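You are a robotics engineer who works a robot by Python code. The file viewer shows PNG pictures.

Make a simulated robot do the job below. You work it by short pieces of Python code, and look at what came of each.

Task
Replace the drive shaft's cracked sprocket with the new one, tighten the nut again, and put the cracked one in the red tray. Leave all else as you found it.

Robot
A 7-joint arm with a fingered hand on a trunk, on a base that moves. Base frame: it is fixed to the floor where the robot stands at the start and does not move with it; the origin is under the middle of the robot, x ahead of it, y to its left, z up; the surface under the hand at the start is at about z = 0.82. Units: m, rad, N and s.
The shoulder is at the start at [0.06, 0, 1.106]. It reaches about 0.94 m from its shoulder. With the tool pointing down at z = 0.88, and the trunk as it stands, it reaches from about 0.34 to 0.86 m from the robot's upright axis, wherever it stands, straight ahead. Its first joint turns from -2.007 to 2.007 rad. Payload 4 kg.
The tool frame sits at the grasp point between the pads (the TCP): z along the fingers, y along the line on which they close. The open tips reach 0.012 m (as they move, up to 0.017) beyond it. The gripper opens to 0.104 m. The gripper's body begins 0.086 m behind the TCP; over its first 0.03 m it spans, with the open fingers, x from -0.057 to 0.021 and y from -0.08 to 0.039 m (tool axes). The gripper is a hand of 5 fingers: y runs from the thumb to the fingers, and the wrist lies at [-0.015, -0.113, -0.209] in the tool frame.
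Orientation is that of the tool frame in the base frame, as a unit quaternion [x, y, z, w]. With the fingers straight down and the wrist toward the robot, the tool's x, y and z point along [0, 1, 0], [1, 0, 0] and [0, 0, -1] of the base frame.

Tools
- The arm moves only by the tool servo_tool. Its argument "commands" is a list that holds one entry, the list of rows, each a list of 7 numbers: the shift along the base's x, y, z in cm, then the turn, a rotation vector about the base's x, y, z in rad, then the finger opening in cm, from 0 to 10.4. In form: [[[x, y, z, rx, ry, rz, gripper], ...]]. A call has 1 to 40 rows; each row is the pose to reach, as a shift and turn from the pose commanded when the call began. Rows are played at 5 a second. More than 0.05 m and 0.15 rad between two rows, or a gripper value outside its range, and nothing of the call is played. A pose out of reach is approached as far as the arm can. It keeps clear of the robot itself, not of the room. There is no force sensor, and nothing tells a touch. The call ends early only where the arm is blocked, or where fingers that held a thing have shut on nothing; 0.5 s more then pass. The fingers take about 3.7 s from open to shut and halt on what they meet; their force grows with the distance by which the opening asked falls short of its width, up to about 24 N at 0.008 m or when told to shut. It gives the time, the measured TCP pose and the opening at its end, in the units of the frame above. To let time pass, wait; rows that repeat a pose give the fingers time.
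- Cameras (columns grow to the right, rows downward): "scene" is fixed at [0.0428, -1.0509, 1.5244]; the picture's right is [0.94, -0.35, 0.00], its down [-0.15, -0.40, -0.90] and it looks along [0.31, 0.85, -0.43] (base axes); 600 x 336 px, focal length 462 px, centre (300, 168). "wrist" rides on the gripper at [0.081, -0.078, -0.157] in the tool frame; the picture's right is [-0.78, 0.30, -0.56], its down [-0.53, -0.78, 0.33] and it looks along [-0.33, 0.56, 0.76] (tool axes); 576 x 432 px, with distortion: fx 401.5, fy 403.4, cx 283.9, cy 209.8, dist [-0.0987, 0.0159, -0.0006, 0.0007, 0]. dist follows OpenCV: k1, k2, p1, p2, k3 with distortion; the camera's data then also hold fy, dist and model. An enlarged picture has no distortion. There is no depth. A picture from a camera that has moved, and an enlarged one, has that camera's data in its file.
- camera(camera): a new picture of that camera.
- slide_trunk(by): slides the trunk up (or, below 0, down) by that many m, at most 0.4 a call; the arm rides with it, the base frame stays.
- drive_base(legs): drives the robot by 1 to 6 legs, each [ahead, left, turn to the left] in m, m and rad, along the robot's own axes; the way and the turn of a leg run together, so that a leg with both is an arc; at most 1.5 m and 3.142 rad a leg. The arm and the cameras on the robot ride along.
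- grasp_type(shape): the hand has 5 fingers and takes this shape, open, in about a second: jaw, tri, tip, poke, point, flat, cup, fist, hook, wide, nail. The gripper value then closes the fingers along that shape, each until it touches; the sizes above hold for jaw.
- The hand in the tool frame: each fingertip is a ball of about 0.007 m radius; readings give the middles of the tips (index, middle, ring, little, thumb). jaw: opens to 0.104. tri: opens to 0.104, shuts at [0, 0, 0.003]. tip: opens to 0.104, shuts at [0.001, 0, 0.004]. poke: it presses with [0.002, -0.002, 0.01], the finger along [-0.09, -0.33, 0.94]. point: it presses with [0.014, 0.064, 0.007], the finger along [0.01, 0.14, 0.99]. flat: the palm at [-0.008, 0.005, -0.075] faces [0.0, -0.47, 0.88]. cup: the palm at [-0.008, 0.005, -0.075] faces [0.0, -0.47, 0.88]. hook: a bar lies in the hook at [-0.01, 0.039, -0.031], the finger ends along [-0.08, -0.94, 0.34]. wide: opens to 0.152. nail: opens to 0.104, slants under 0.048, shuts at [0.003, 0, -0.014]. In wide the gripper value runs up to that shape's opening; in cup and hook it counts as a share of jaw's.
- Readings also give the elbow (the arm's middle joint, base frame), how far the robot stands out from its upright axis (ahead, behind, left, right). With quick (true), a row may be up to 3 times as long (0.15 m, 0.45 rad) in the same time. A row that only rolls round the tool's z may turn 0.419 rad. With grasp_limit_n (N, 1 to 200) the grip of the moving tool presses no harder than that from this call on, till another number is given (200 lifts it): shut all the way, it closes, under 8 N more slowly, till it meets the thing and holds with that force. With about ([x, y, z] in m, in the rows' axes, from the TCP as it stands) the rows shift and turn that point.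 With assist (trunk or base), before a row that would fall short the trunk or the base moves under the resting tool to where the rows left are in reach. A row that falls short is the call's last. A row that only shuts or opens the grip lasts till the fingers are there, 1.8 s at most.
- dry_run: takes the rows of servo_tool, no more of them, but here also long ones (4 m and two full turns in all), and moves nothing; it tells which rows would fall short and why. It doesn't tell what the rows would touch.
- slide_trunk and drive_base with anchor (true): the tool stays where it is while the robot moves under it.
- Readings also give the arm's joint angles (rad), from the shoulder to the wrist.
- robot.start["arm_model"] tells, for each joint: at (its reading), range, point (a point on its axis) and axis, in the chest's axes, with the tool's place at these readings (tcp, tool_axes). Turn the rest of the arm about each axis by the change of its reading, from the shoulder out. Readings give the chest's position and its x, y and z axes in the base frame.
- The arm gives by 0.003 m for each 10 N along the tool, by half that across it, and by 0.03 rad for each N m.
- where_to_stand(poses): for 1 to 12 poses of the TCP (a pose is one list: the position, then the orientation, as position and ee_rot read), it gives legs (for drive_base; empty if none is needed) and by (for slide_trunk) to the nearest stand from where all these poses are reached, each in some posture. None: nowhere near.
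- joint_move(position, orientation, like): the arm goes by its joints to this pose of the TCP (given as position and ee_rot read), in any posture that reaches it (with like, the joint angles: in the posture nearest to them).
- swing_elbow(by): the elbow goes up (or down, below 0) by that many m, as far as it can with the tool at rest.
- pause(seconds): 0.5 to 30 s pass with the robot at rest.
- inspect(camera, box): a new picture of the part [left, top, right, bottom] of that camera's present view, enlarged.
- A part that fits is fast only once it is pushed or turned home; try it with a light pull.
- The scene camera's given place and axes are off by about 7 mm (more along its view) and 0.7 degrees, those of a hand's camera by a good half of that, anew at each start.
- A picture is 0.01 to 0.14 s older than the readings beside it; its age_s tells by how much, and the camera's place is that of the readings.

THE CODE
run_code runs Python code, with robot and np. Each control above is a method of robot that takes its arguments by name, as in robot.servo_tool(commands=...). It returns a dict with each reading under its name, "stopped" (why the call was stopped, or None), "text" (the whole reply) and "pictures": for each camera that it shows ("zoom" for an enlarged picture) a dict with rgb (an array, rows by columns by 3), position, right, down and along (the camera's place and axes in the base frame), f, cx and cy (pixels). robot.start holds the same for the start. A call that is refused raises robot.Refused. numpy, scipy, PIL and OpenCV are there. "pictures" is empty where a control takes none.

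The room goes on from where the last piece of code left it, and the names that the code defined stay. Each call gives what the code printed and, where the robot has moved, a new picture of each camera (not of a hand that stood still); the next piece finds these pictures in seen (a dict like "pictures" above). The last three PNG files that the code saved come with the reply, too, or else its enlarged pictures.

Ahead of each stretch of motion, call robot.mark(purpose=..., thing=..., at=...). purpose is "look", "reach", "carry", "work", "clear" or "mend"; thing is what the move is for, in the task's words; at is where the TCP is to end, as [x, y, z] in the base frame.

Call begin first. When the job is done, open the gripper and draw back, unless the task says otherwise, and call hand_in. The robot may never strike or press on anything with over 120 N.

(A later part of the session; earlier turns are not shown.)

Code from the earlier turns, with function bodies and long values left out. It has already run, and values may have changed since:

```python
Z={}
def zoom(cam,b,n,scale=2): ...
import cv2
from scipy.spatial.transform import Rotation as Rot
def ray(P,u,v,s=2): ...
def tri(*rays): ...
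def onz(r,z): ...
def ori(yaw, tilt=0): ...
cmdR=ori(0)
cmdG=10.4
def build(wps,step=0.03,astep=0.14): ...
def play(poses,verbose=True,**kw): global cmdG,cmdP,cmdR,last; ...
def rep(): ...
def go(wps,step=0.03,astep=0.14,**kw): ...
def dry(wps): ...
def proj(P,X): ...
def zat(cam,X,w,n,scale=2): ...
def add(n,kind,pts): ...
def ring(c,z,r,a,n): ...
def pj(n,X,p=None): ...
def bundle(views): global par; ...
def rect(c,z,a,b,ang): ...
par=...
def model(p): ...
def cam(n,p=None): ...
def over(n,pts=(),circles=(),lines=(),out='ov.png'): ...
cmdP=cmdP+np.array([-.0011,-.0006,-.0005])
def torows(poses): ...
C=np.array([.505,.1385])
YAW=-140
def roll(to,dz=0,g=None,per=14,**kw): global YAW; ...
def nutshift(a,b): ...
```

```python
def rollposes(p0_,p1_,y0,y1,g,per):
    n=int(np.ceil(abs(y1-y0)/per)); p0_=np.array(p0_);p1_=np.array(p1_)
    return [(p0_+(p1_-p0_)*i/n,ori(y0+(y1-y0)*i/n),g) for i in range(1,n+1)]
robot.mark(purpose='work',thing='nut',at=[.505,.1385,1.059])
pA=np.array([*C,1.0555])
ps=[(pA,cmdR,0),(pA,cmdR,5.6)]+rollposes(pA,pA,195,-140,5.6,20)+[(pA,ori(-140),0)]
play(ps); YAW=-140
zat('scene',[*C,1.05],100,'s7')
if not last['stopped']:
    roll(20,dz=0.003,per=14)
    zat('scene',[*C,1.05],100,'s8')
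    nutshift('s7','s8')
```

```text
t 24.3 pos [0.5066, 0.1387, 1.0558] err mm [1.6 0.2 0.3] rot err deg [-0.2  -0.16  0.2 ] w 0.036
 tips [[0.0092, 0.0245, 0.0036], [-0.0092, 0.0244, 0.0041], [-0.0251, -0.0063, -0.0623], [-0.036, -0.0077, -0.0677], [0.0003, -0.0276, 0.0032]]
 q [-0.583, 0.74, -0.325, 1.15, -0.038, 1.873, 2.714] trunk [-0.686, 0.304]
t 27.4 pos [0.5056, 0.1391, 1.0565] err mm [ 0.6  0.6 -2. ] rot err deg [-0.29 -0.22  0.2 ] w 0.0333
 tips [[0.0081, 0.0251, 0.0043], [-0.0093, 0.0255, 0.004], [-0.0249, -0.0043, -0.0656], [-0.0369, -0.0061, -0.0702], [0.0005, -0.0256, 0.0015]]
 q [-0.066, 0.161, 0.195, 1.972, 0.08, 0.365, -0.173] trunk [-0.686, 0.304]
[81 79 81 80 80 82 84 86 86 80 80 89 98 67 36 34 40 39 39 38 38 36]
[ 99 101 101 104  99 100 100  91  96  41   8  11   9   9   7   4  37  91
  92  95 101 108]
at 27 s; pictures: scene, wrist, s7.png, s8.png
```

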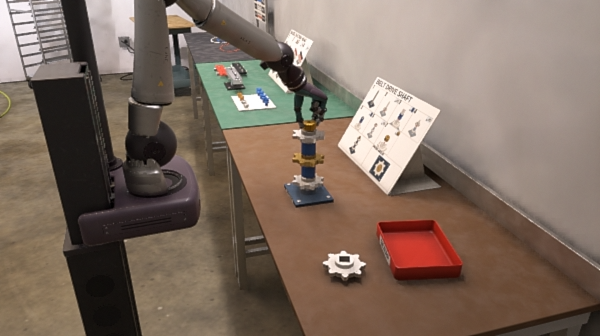

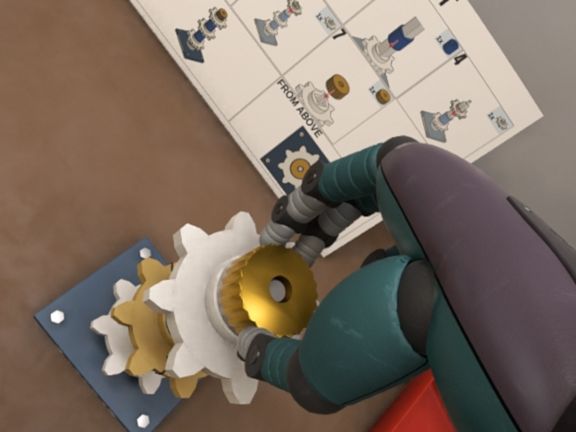

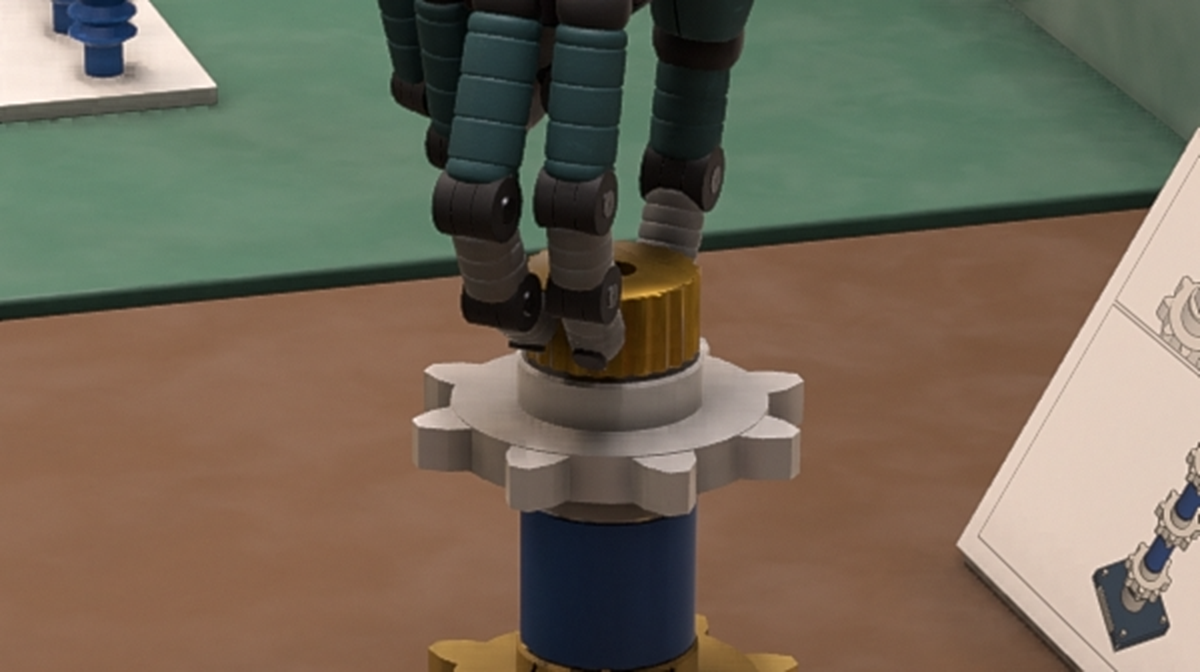

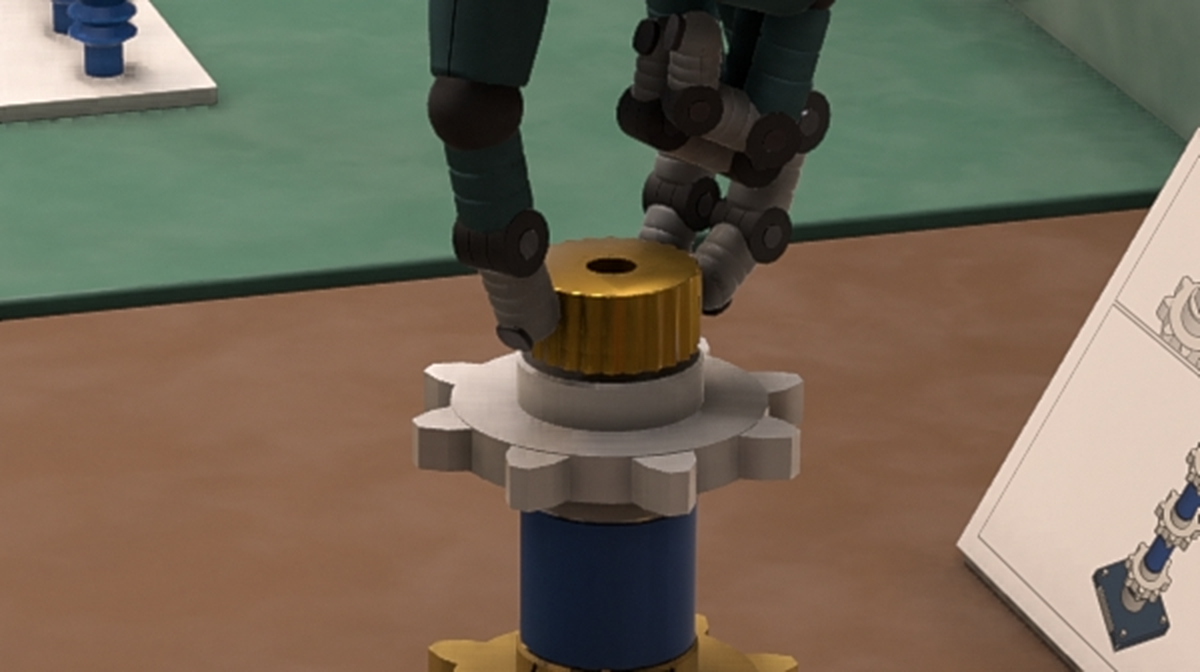

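```python
zat('wrist',[*C,1.0],400,'w8')
roll(192,dz=0.001,per=14)
zat('scene',[*C,1.05],100,'s9')
nutshift('s8','s9')
```

```text
t 30.6 pos [0.5052, 0.1389, 1.0582] err mm [ 0.2  0.4 -1.3] rot err deg [-0.11  0.23  0.02] w 0.0339
 tips [[0.0092, 0.0241, 0.0039], [-0.009, 0.0234, 0.0043], [-0.0249, -0.0043, -0.0656], [-0.0369, -0.0061, -0.0702], [-0.0002, -0.0262, 0.0032]]
 q [0.08, 0.878, 0.792, 1.079, -0.333, 1.99, -2.71] trunk [-0.686, 0.304]
[ 99 101 101 104  99 100 100  91  96  41   8  11   9   9   7   4  37  91
  92  95 101 108]
[95 96 95 93 90 94 97 40  5  8  8  6  5  5  8 39 76 73 70 70 67 68]
at 31 s; pictures: scene, wrist, w8.png, s9.png
```

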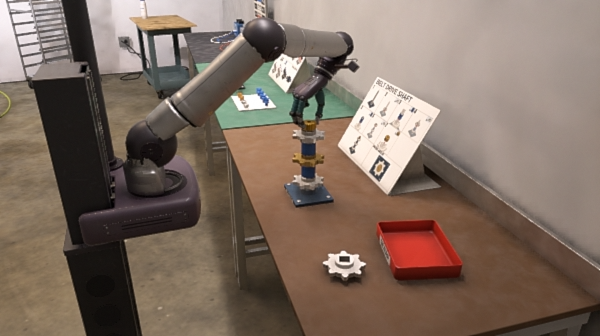

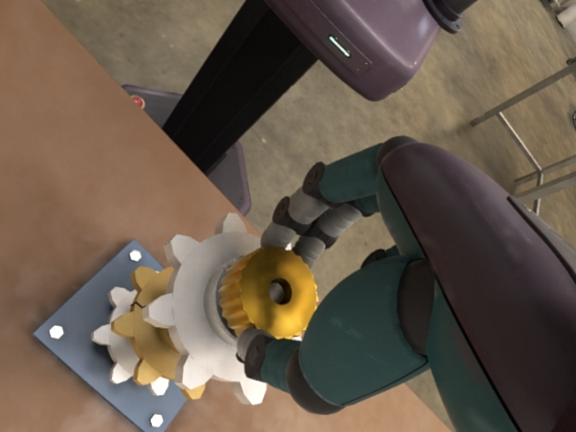

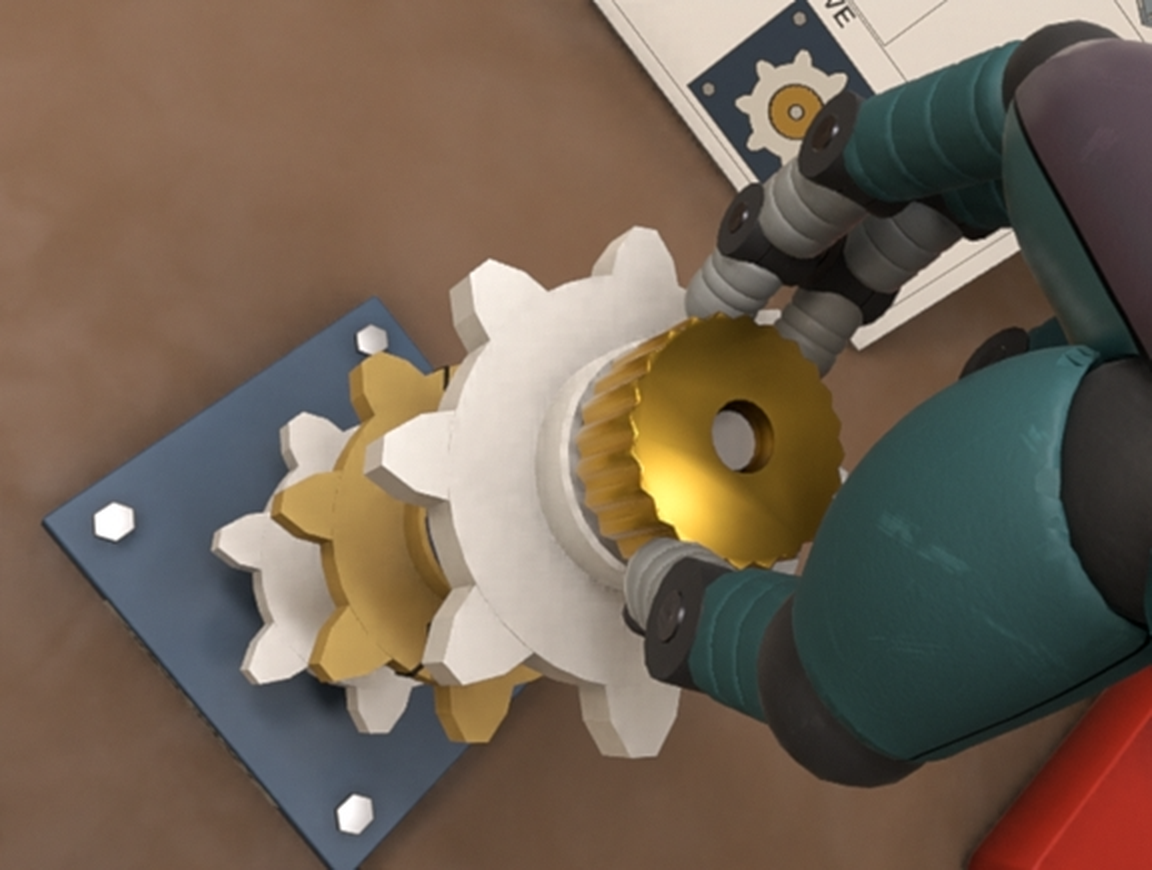

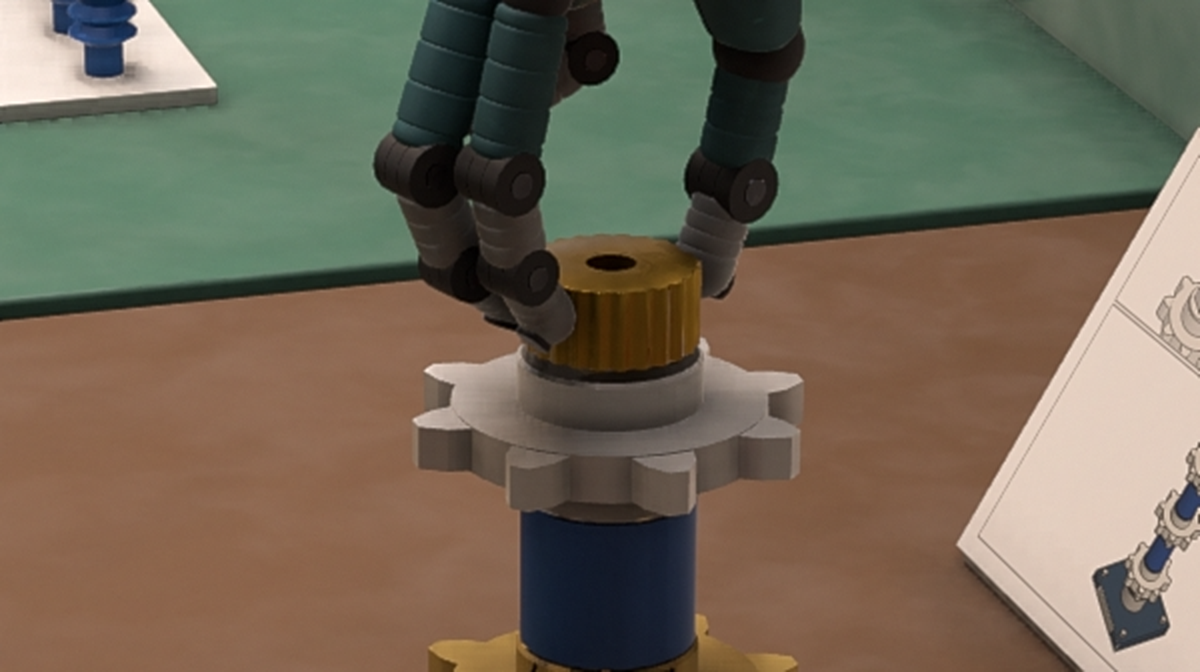

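```python
zat('wrist',[*C,1.0],400,'w9')
def nutrise(n):
    A=cv2.cvtColor(Z[n]['rgb'],cv2.COLOR_RGB2GRAY)[100:142,302:309].mean(1)
    i=np.where(A[15:]<25)[0]+15
    if len(i)==0: return None
    j=i[-1]
    while A[j]<50: j-=1
    e=100+j+(A[j]-50)/(A[j]-A[j+1])
    return round((130.05-e)/1.87+1.63,2)
print([nutrise(n) for n in ('s4','s5','s8','s9')])
robot.mark(purpose='work',thing='nut',at=[.505,.1385,1.061])
pA=np.array([*C,1.057])
ps=[(pA,cmdR,0),(pA,cmdR,5.4)]+rollposes(pA,pA,192,-140,5.4,20)+[(pA,ori(-140),0)]
play(ps,verbose=False); YAW=-140
if not last['stopped']:
    roll(0,dz=0.0035,per=14)
    zat('scene',[*C,1.05],100,'s10')
    print(nutrise('s10'),'thread predicts',(667+140)/360*1.75)
```

```text
[np.float64(0.47), np.float64(1.62), np.float64(2.29), np.float64(3.34)]
t 40.5 pos [0.5056, 0.1373, 1.0598] err mm [ 0.6 -1.2 -0.7] rot err deg [-0.16 -0.16  0.16] w 0.0315
 tips [[0.0075, 0.0255, 0.0043], [-0.0091, 0.0235, 0.0041], [-0.0252, -0.0046, -0.0646], [-0.0372, -0.0057, -0.0702], [0.0006, -0.0269, 0.0034]]
 q [-0.424, 0.154, -0.077, 1.969, -0.478, 0.445, 0.723] trunk [-0.686, 0.304]
3.86 thread predicts 3.9229166666666666
at 40 s; pictures: scene, wrist, w9.png, s10.png
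```

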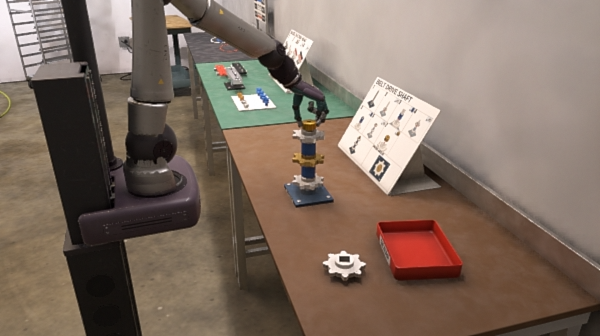

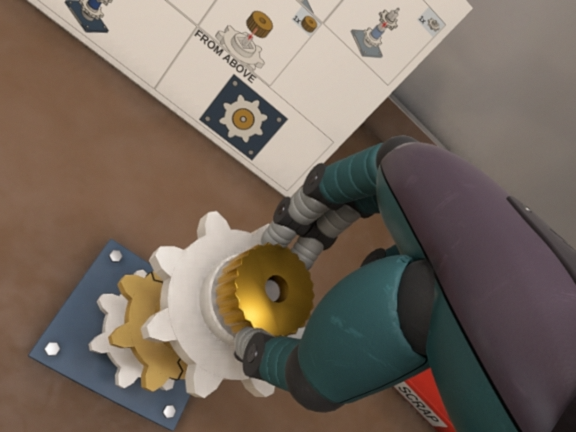

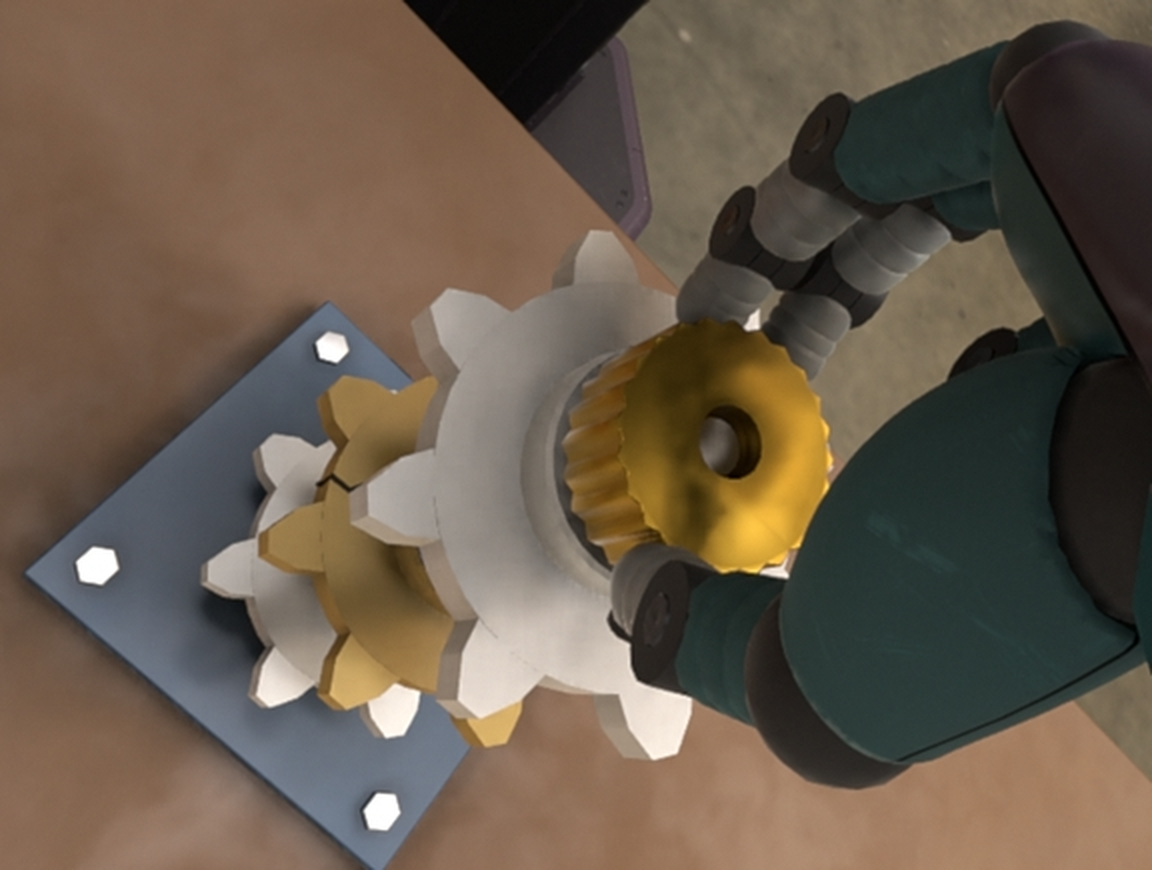

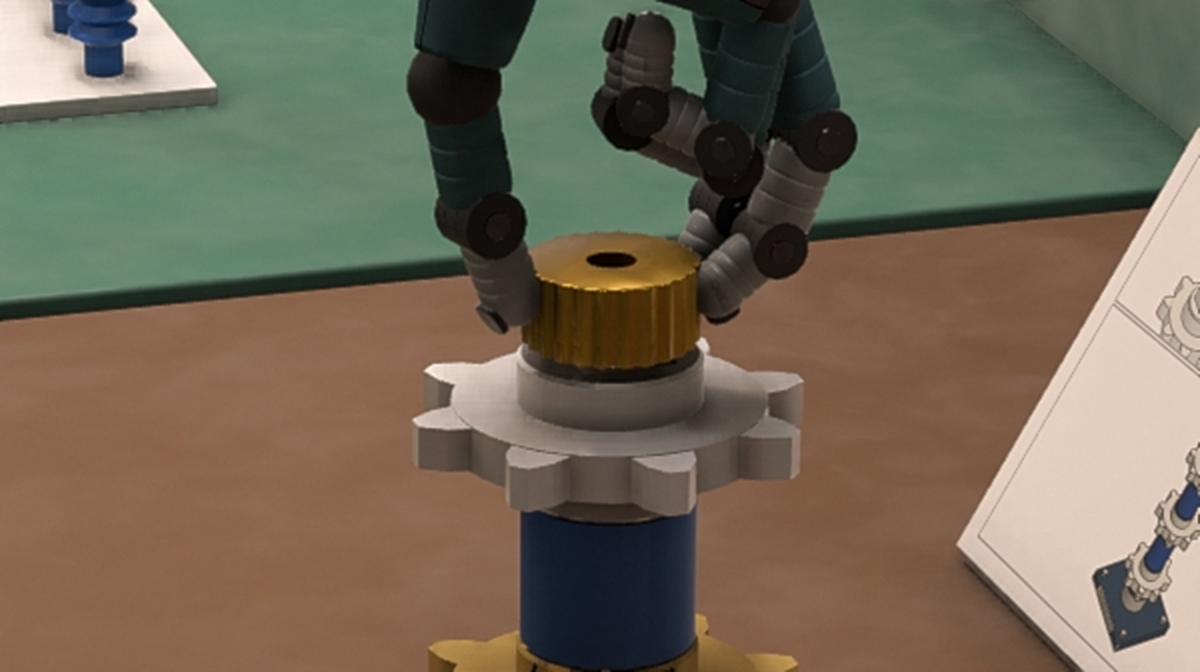

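```python
roll(190,dz=0.002,per=14)
zat('scene',[*C,1.05],100,'s11')
print(nutrise('s11'),'thread predicts',(667+330)/360*1.75)
```

```text
t 43.9 pos [0.5049, 0.1398, 1.0603] err mm [-0.1  1.3 -2.2] rot err deg [0.32 0.03 0.07] w 0.0304
 tips [[0.0079, 0.0245, 0.0036], [-0.0079, 0.0236, 0.004], [-0.0252, -0.0046, -0.0646], [-0.0372, -0.0057, -0.0702], [0.0, -0.0264, 0.0033]]
 q [0.059, 0.853, 0.719, 1.077, -0.269, 1.974, -2.719] trunk [-0.686, 0.304]
4.96 thread predicts 4.846527777777777
at 44 s; pictures: scene, wrist, s11.png
```

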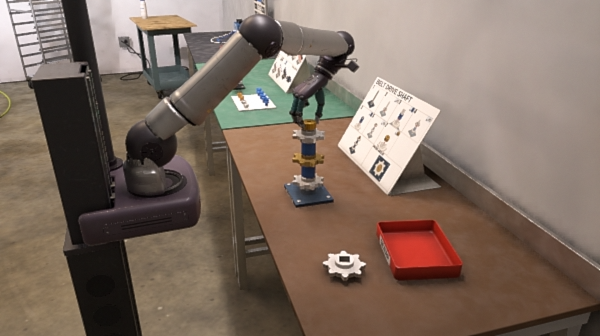

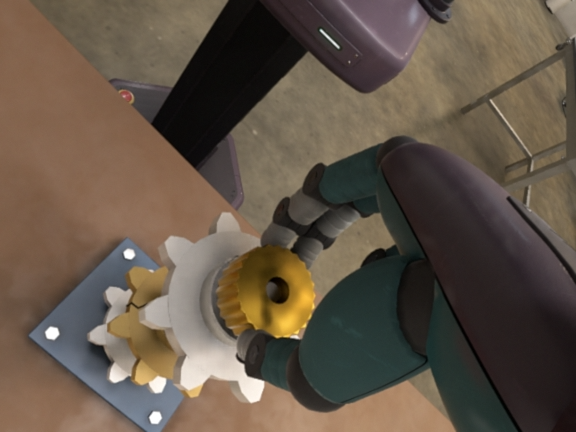

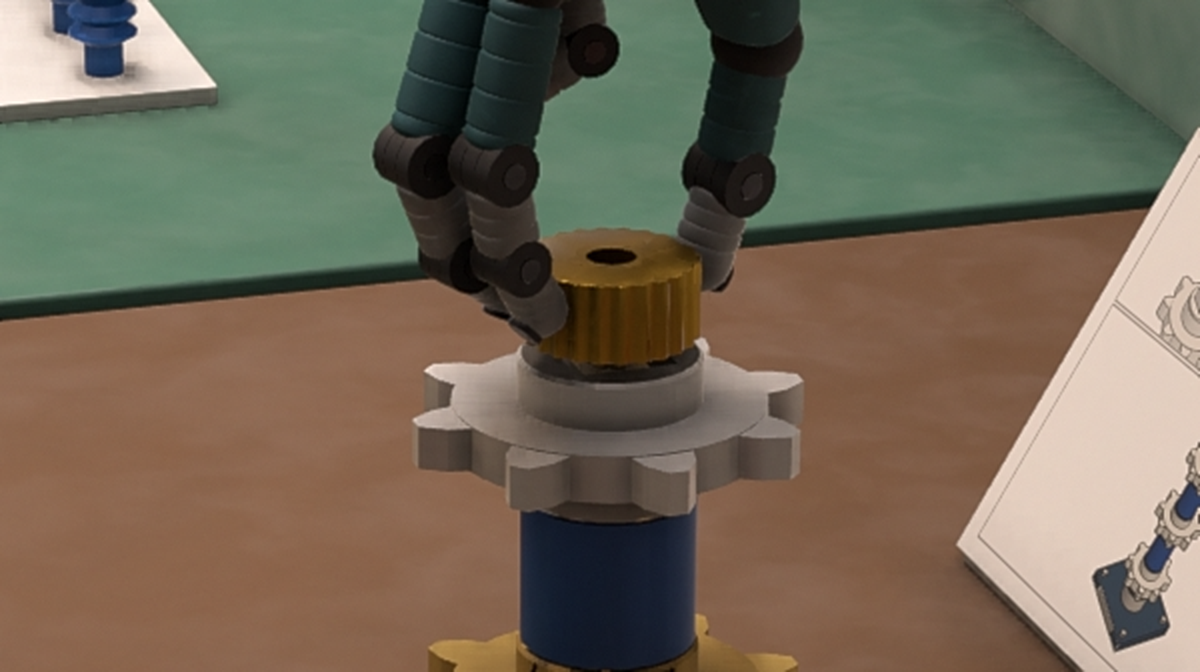

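```python
TOT=997
def nutrise(n):
    A=cv2.cvtColor(Z[n]['rgb'],cv2.COLOR_RGB2GRAY)[85:142,302:309].mean(1)
    i=np.where(A<20)[0]
    if len(i)==0: return None
    j=i[-1]
    while A[j]<50: j-=1
    e=85+j+(A[j]-50)/(A[j]-A[j+1])
    return round(float((130.05-e)/1.87+1.63),2)
def stroke():
    global YAW,TOT
    pA=np.array([*C,1.054+TOT/360*.00175])
    robot.mark(purpose='work',thing='nut',at=[float(x) for x in pA+[0,0,.004]])
    ps=[(pA,cmdR,0),(pA,cmdR,5.4)]+rollposes(pA,pA,YAW,-140,5.4,20)+[(pA,ori(-140),0)]
    play(ps,verbose=False); YAW=-140
    if last['stopped']: return 'stop'
    for to,dz in ((0,.0035),(190,.0015)):
        TOT+=to-YAW
        roll(to,dz=dz,per=14)
        if last['stopped']: return 'stop'
        zat('scene',[*C,1.05],100,'s12')
        r=nutrise('s12');print(TOT,r,'thread predicts',TOT/360*1.75)
        if r is None or abs(r-TOT/360*1.75)>0.7: return 'free?'
print(stroke())
```

```text
t 53.2 pos [0.5064, 0.1383, 1.0621] err mm [ 1.4 -0.2 -0.2] rot err deg [-0.57 -0.24  0.16] w 0.0316
 tips [[0.0092, 0.0254, 0.0037], [-0.0091, 0.0225, 0.0042], [-0.0255, -0.0039, -0.0653], [-0.0368, -0.0057, -0.0693], [0.0, -0.0264, 0.0033]]
 q [-0.459, 0.152, -0.11, 1.965, -0.473, 0.45, 0.717] trunk [-0.686, 0.304]
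1137 5.52 thread predicts 5.527083333333334
t 56.7 pos [0.5054, 0.1404, 1.0609] err mm [ 0.4  1.9 -2.9] rot err deg [ 0.07  0.09 -0.02] w 0.0314
 tips [[0.0092, 0.0254, 0.0037], [-0.0091, 0.0225, 0.0042], [-0.0255, -0.0039, -0.0653], [-0.0368, -0.0057, -0.0693], [0.001, -0.0256, 0.0026]]
 q [0.038, 0.84, 0.677, 1.073, -0.246, 1.972, -2.731] trunk [-0.686, 0.304]
1327 6.6 thread predicts 6.450694444444444
None
at 57 s; pictures: scene, wrist, s12.png
```

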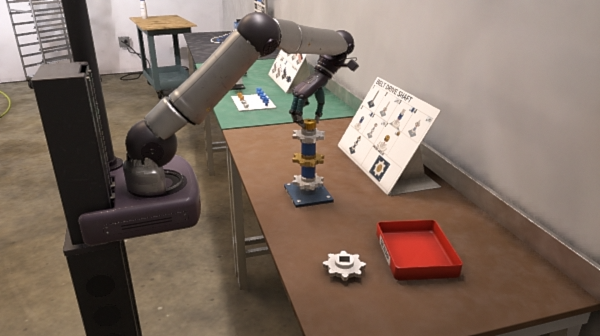

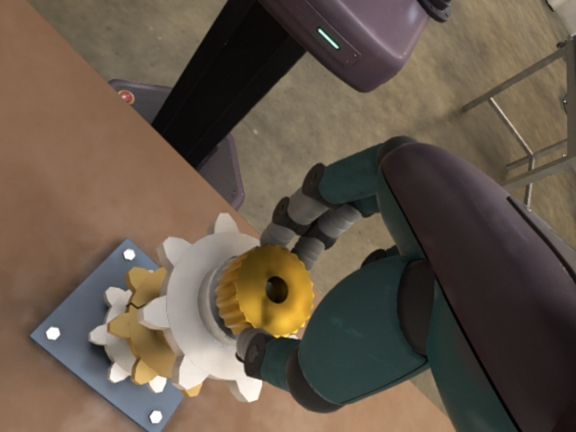

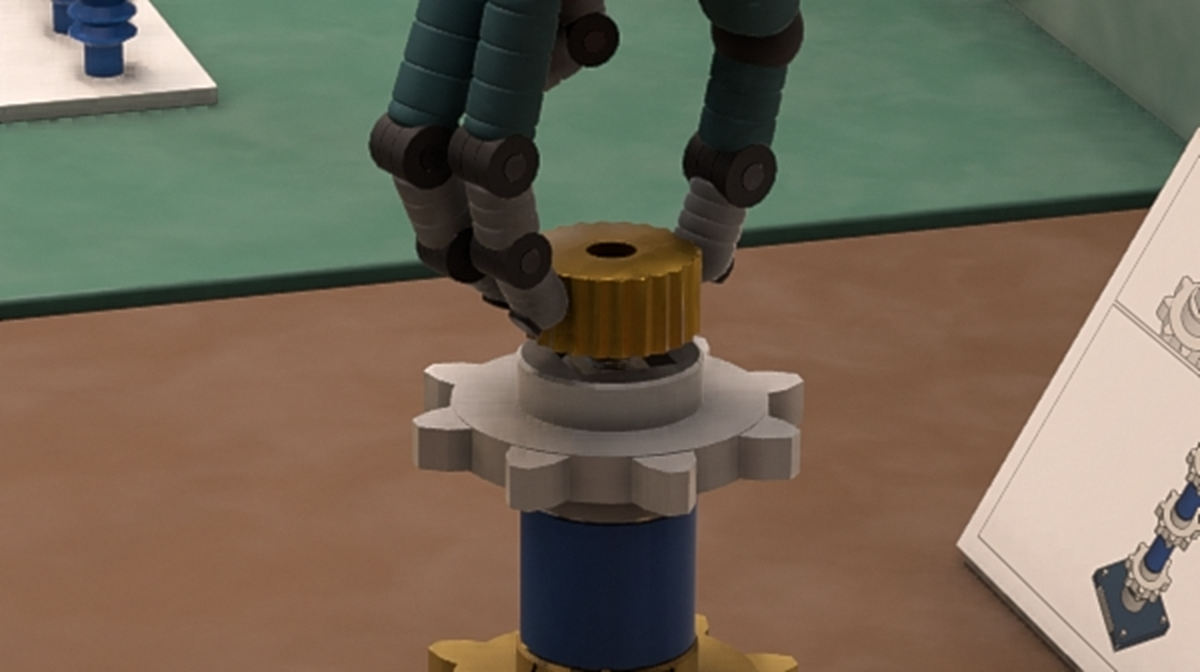

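```python
print(stroke())
```

```text
t 66.2 pos [0.5044, 0.1384, 1.062] err mm [-0.6 -0.1 -2. ] rot err deg [-0.32  0.    0.08] w 0.0325
 tips [[0.0091, 0.0237, 0.0034], [-0.009, 0.0244, 0.0052], [-0.0252, -0.0043, -0.0653], [-0.0365, -0.0063, -0.0705], [0.0002, -0.026, 0.0035]]
 q [-0.487, 0.152, -0.143, 1.96, -0.44, 0.456, 0.689] trunk [-0.686, 0.304]
1467 8.4 thread predicts 7.1312500000000005
free?
at 66 s; pictures: scene, wrist, s12.png
```

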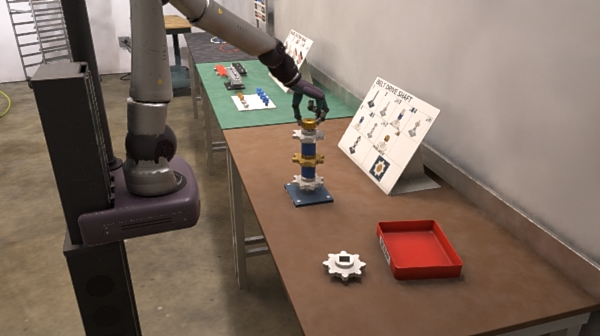

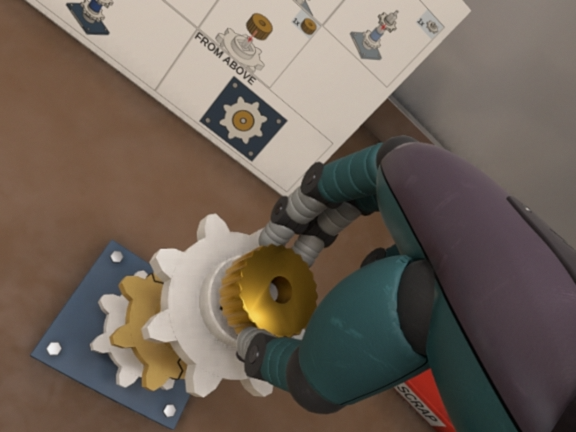

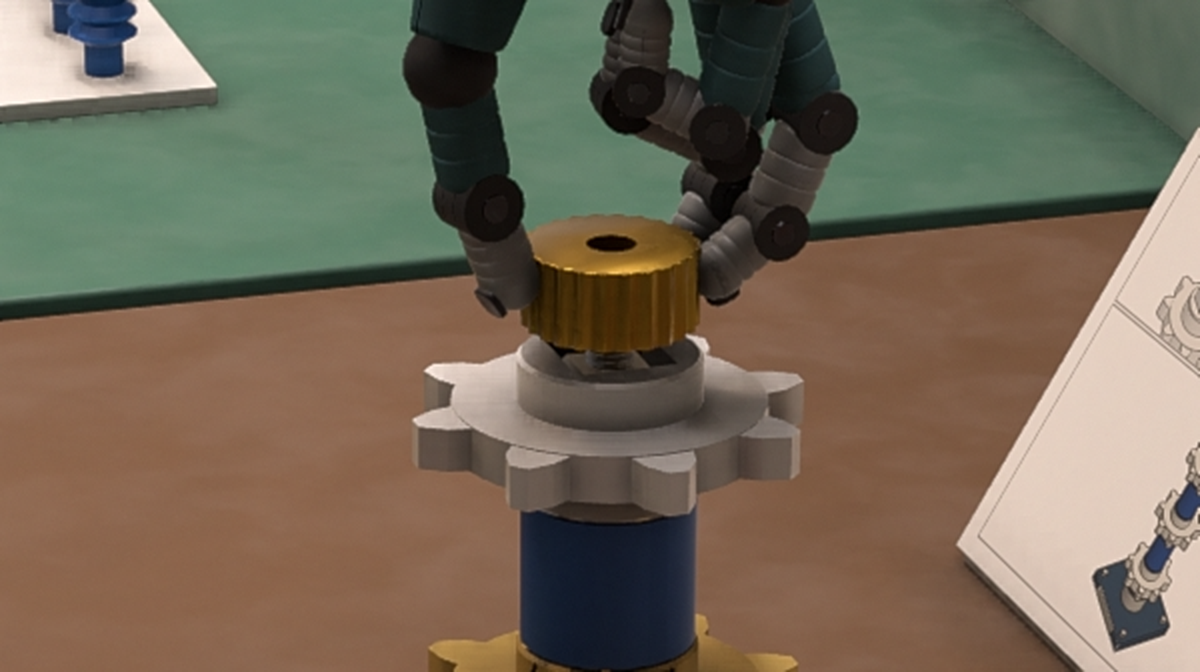

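```python
robot.mark(purpose='carry',thing='nut',at=[.44,.0,.835])
go([(cmdP+[0,0,.012],None,None,.003),(cmdP+[0,0,.030],None,None,.009)])
zat('scene',[*C,1.05],100,'s13')
zat('wrist',[*C,1.06],300,'w13')
S=dict(robot.start['pictures']['scene']);S['cam']='scene';Z['S']=S
for nm,p,z in [('board',(387,194),.82),('board2',(337,147),.82),('edge',(224,131),.82),('edge',(303,335),.82),('tray',(378,223),.855),('tray',(435,220),.855),('tray',(463,265),.855),('tray',(394,269),.855)]:
    print(nm,onz(ray(cam('S'),*p,s=1),z))
```

```text
t 67.9 pos [0.5055, 0.1377, 1.0939] err mm [ 0.5 -0.8 -0.1] rot err deg [-0.16  0.16  0.  ] w 0.032
 tips [[0.0088, 0.0243, 0.0038], [-0.009, 0.0244, 0.0052], [-0.0252, -0.0043, -0.0653], [-0.0365, -0.0063, -0.0705], [0.0002, -0.026, 0.0035]]
 q [-0.468, 0.106, -0.126, 1.909, -0.38, 0.546, 0.614] trunk [-0.686, 0.304]
board [0.739 0.05  0.82 ]
board2 [0.7465 0.4512 0.82  ]
edge [0.3672 0.7709 0.82  ]
edge [ 0.2854 -0.4107  0.82  ]
tray [ 0.6003 -0.1395  0.855 ]
tray [ 0.7533 -0.1784  0.855 ]
tray [ 0.6985 -0.3676  0.855 ]
tray [ 0.5396 -0.3262  0.855 ]
at 68 s; pictures: scene, wrist, s13.png, w13.png
```

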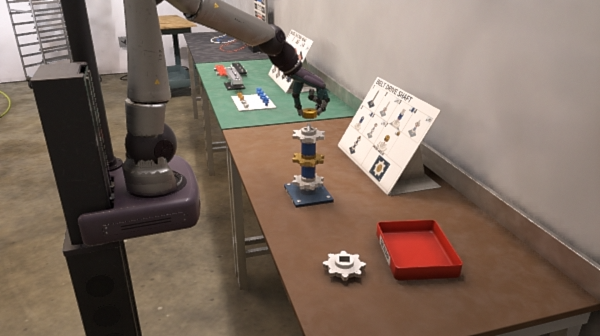

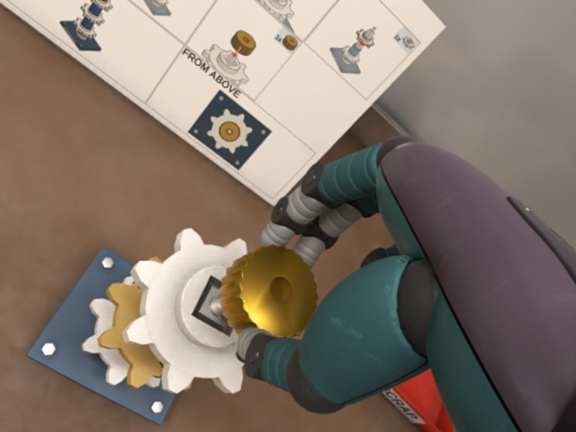

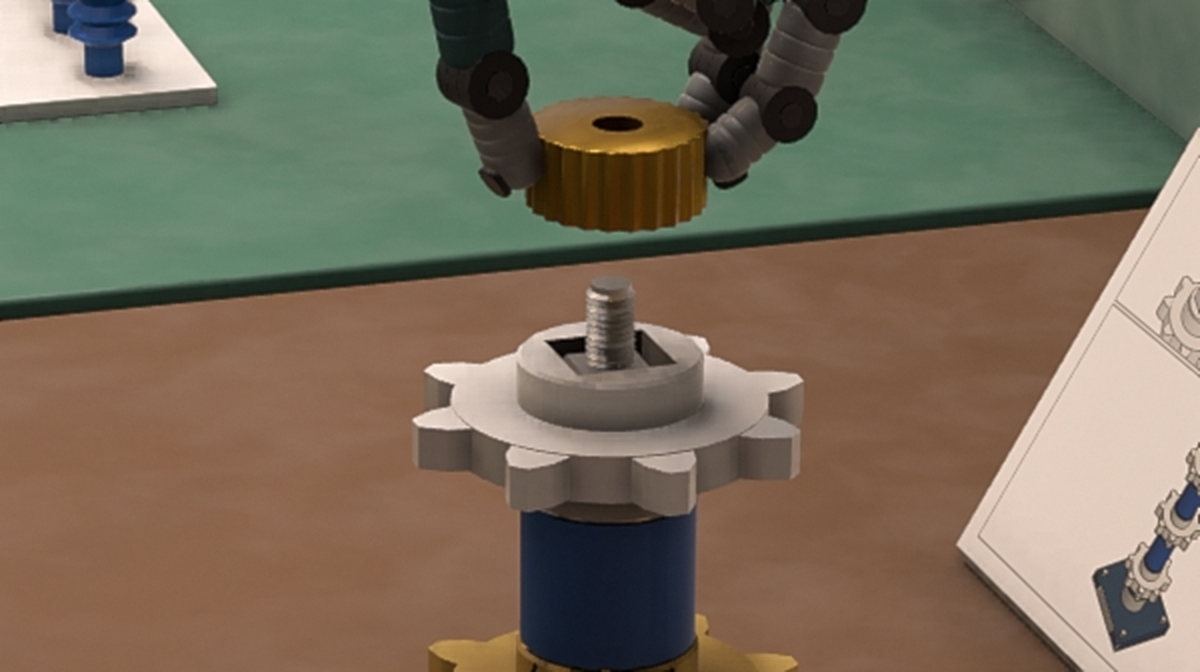

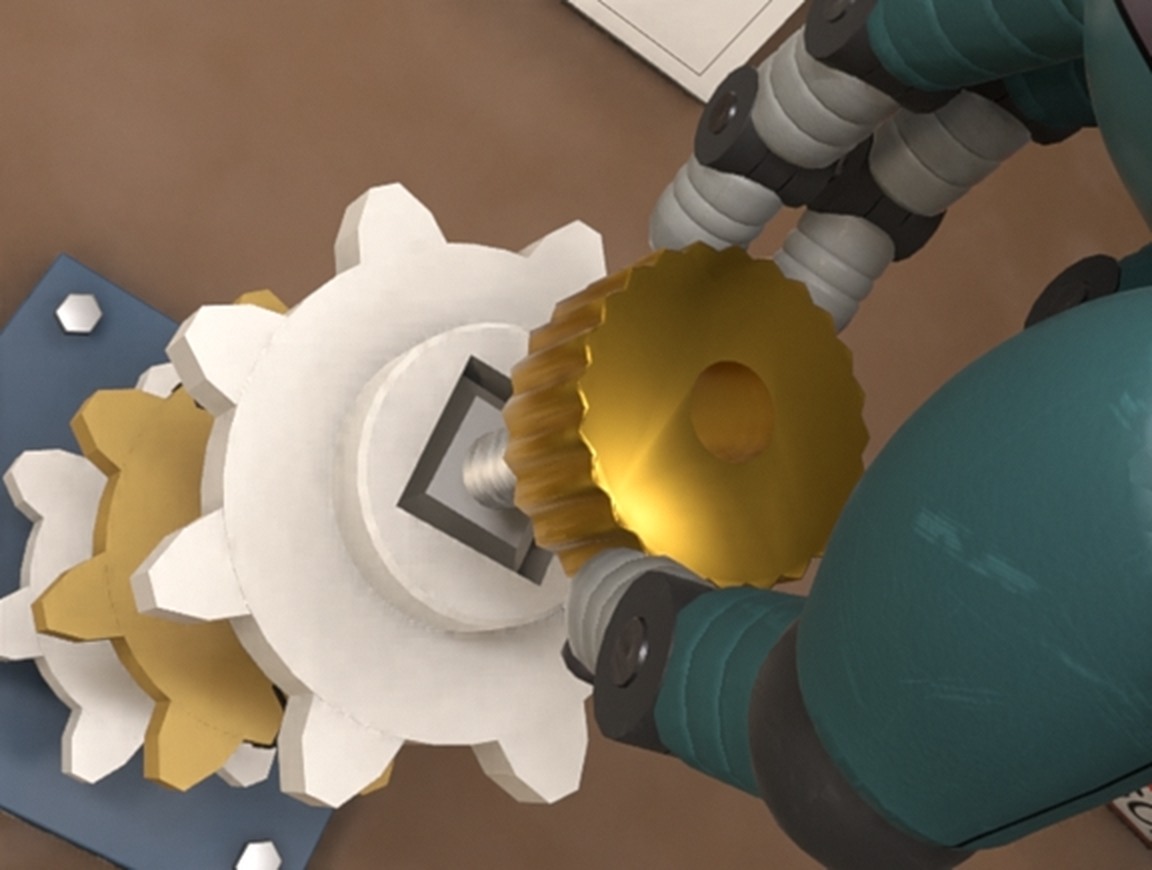

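```python
from scipy.interpolate import PchipInterpolator
from scipy.spatial.transform import Slerp
def flow(wps,v=0.035,v0=0.012,v1=0.004,astep=0.12,acc=0.008,smooth=0.03):
    """rounded path through waypoints with eased speed; wps=(pos,rot|None,grip|None)"""
    P=[cmdP];R=[cmdR];G=[cmdG]
    for p,r,g in wps:
        P.append(np.array(p,float));R.append(r if r is not None else R[-1]);G.append(g if g is not None else G[-1])
    P=np.array(P)
    L=[max(np.linalg.norm(P[i+1]-P[i]),(R[i+1]*R[i].inv()).magnitude()*v/astep,1e-4) for i in range(len(P)-1)]
    S=np.r_[0,np.cumsum(L)];sl=Slerp(S,Rot.concatenate(R))
    ss=[];s=0
    while s<S[-1]-1e-6:
        st=min(v,np.sqrt(v0**2+2*acc*s),max(v1,np.sqrt(v1**2+2*acc*max(S[-1]-s,0))-acc*1.2));s=min(S[-1],s+st);ss.append(s)
    out=[]
    for s in ss:
        h=min(smooth,s,S[-1]-s);q=np.linspace(s-h,s+h,11)
        p=np.array([np.interp(q,S,P[:,k]).mean() for k in range(3)])
        out.append((p,sl(s),float(np.interp(s,S,G))))
    return out
nt,e=tri(ray(cam('s13'),617,123),ray(cam('w13'),733,412));print(nt,e,'in tool',cmdR.inv().apply(nt-cmdP))
zN=cmdP[2]-(nt[2]-.02-par['zt']);print('place z',zN)
NUT=np.array([.45,-.01,zN])
robot.mark(purpose='carry',thing='nut',at=[float(x) for x in NUT])
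ps=flow([([.47,.03,1.09],None,None),([.45,-.01,.98],None,None),(NUT+[0,0,.0005],None,None)],v1=0.003)
print(len(ps),np.array([p[0] for p in ps])[-6:])
print(robot.dry_run(commands=[[[float(x) for x in r] for r in torows(ps)]])['text'])
play(ps)
zat('scene',NUT,100,'s14');zat('wrist',NUT,300,'w14')
```

```text
[0.5048 0.1345 1.0976] [np.float64(0.0003669312788268277), np.float64(0.00036693127882687237)] in tool [-0.004  -0.0002 -0.0036]
place z 0.834115481093293
18 [[ 0.45   -0.01    0.8554]
 [ 0.45   -0.01    0.8465]
 [ 0.45   -0.01    0.842 ]
 [ 0.45   -0.01    0.839 ]
 [ 0.45   -0.01    0.836 ]
 [ 0.45   -0.01    0.8346]]
every row is in reach
fingertips at the last pose, as now bent (base frame): [[0.474, -0.001, 0.831], [0.474, -0.019, 0.831], [0.446, -0.035, 0.9], [0.444, -0.047, 0.906], [0.424, -0.009, 0.832]]
t 72.2 pos [0.4495, -0.0113, 0.8369] err mm [-0.5 -1.3  2.3] rot err deg [-0.24  0.08  0.  ] w 0.032
 tips [[0.0088, 0.0243, 0.0038], [-0.009, 0.0244, 0.0052], [-0.0252, -0.0043, -0.0653], [-0.0365, -0.0063, -0.0705], [0.0002, -0.026, 0.0035]]
 q [0.71, 0.773, 0.663, 2.309, 0.49, -0.531, -0.86] trunk [-0.686, 0.304]
at 72 s; pictures: scene, wrist, s14.png, w14.png
```

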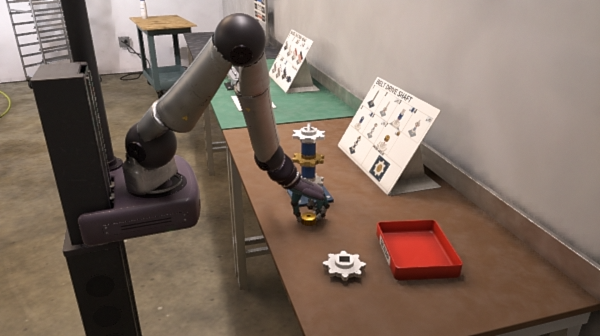

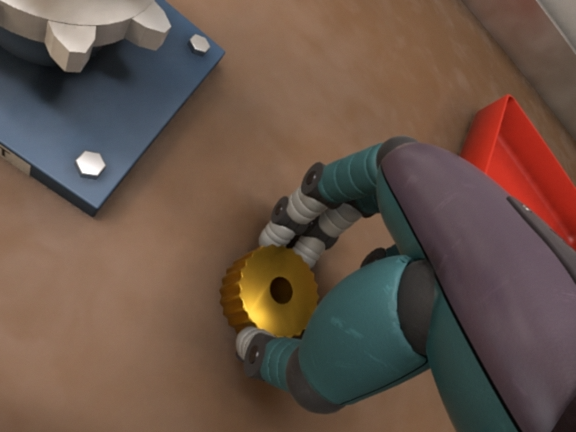

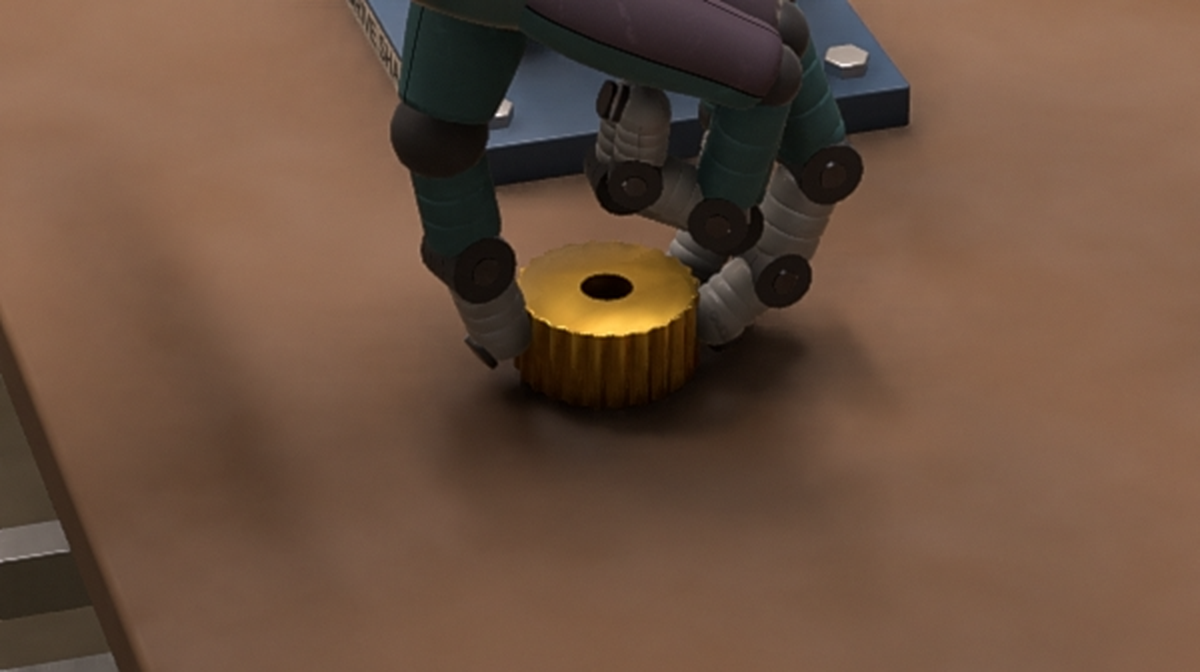

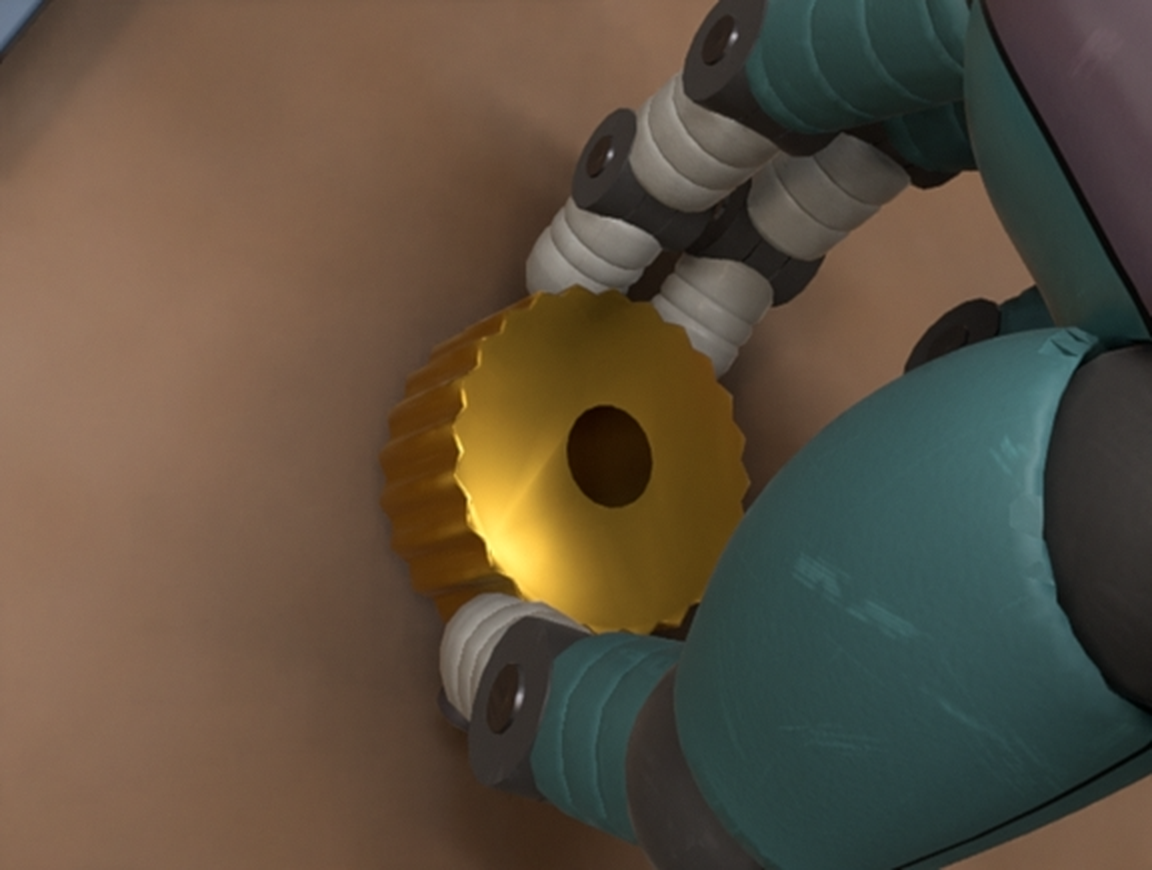

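```python
zat('wrist',[.49,.09,.835],300,'w14p')
print(tri(ray(cam('s14'),606,286),ray(cam('w14'),609,456)))
```

```text
(array([ 0.449 , -0.0142,  0.839 ]), [np.float64(0.001565781559171304), np.float64(0.0015657815591711248)])
at 72 s; pictures: w14p.png
```

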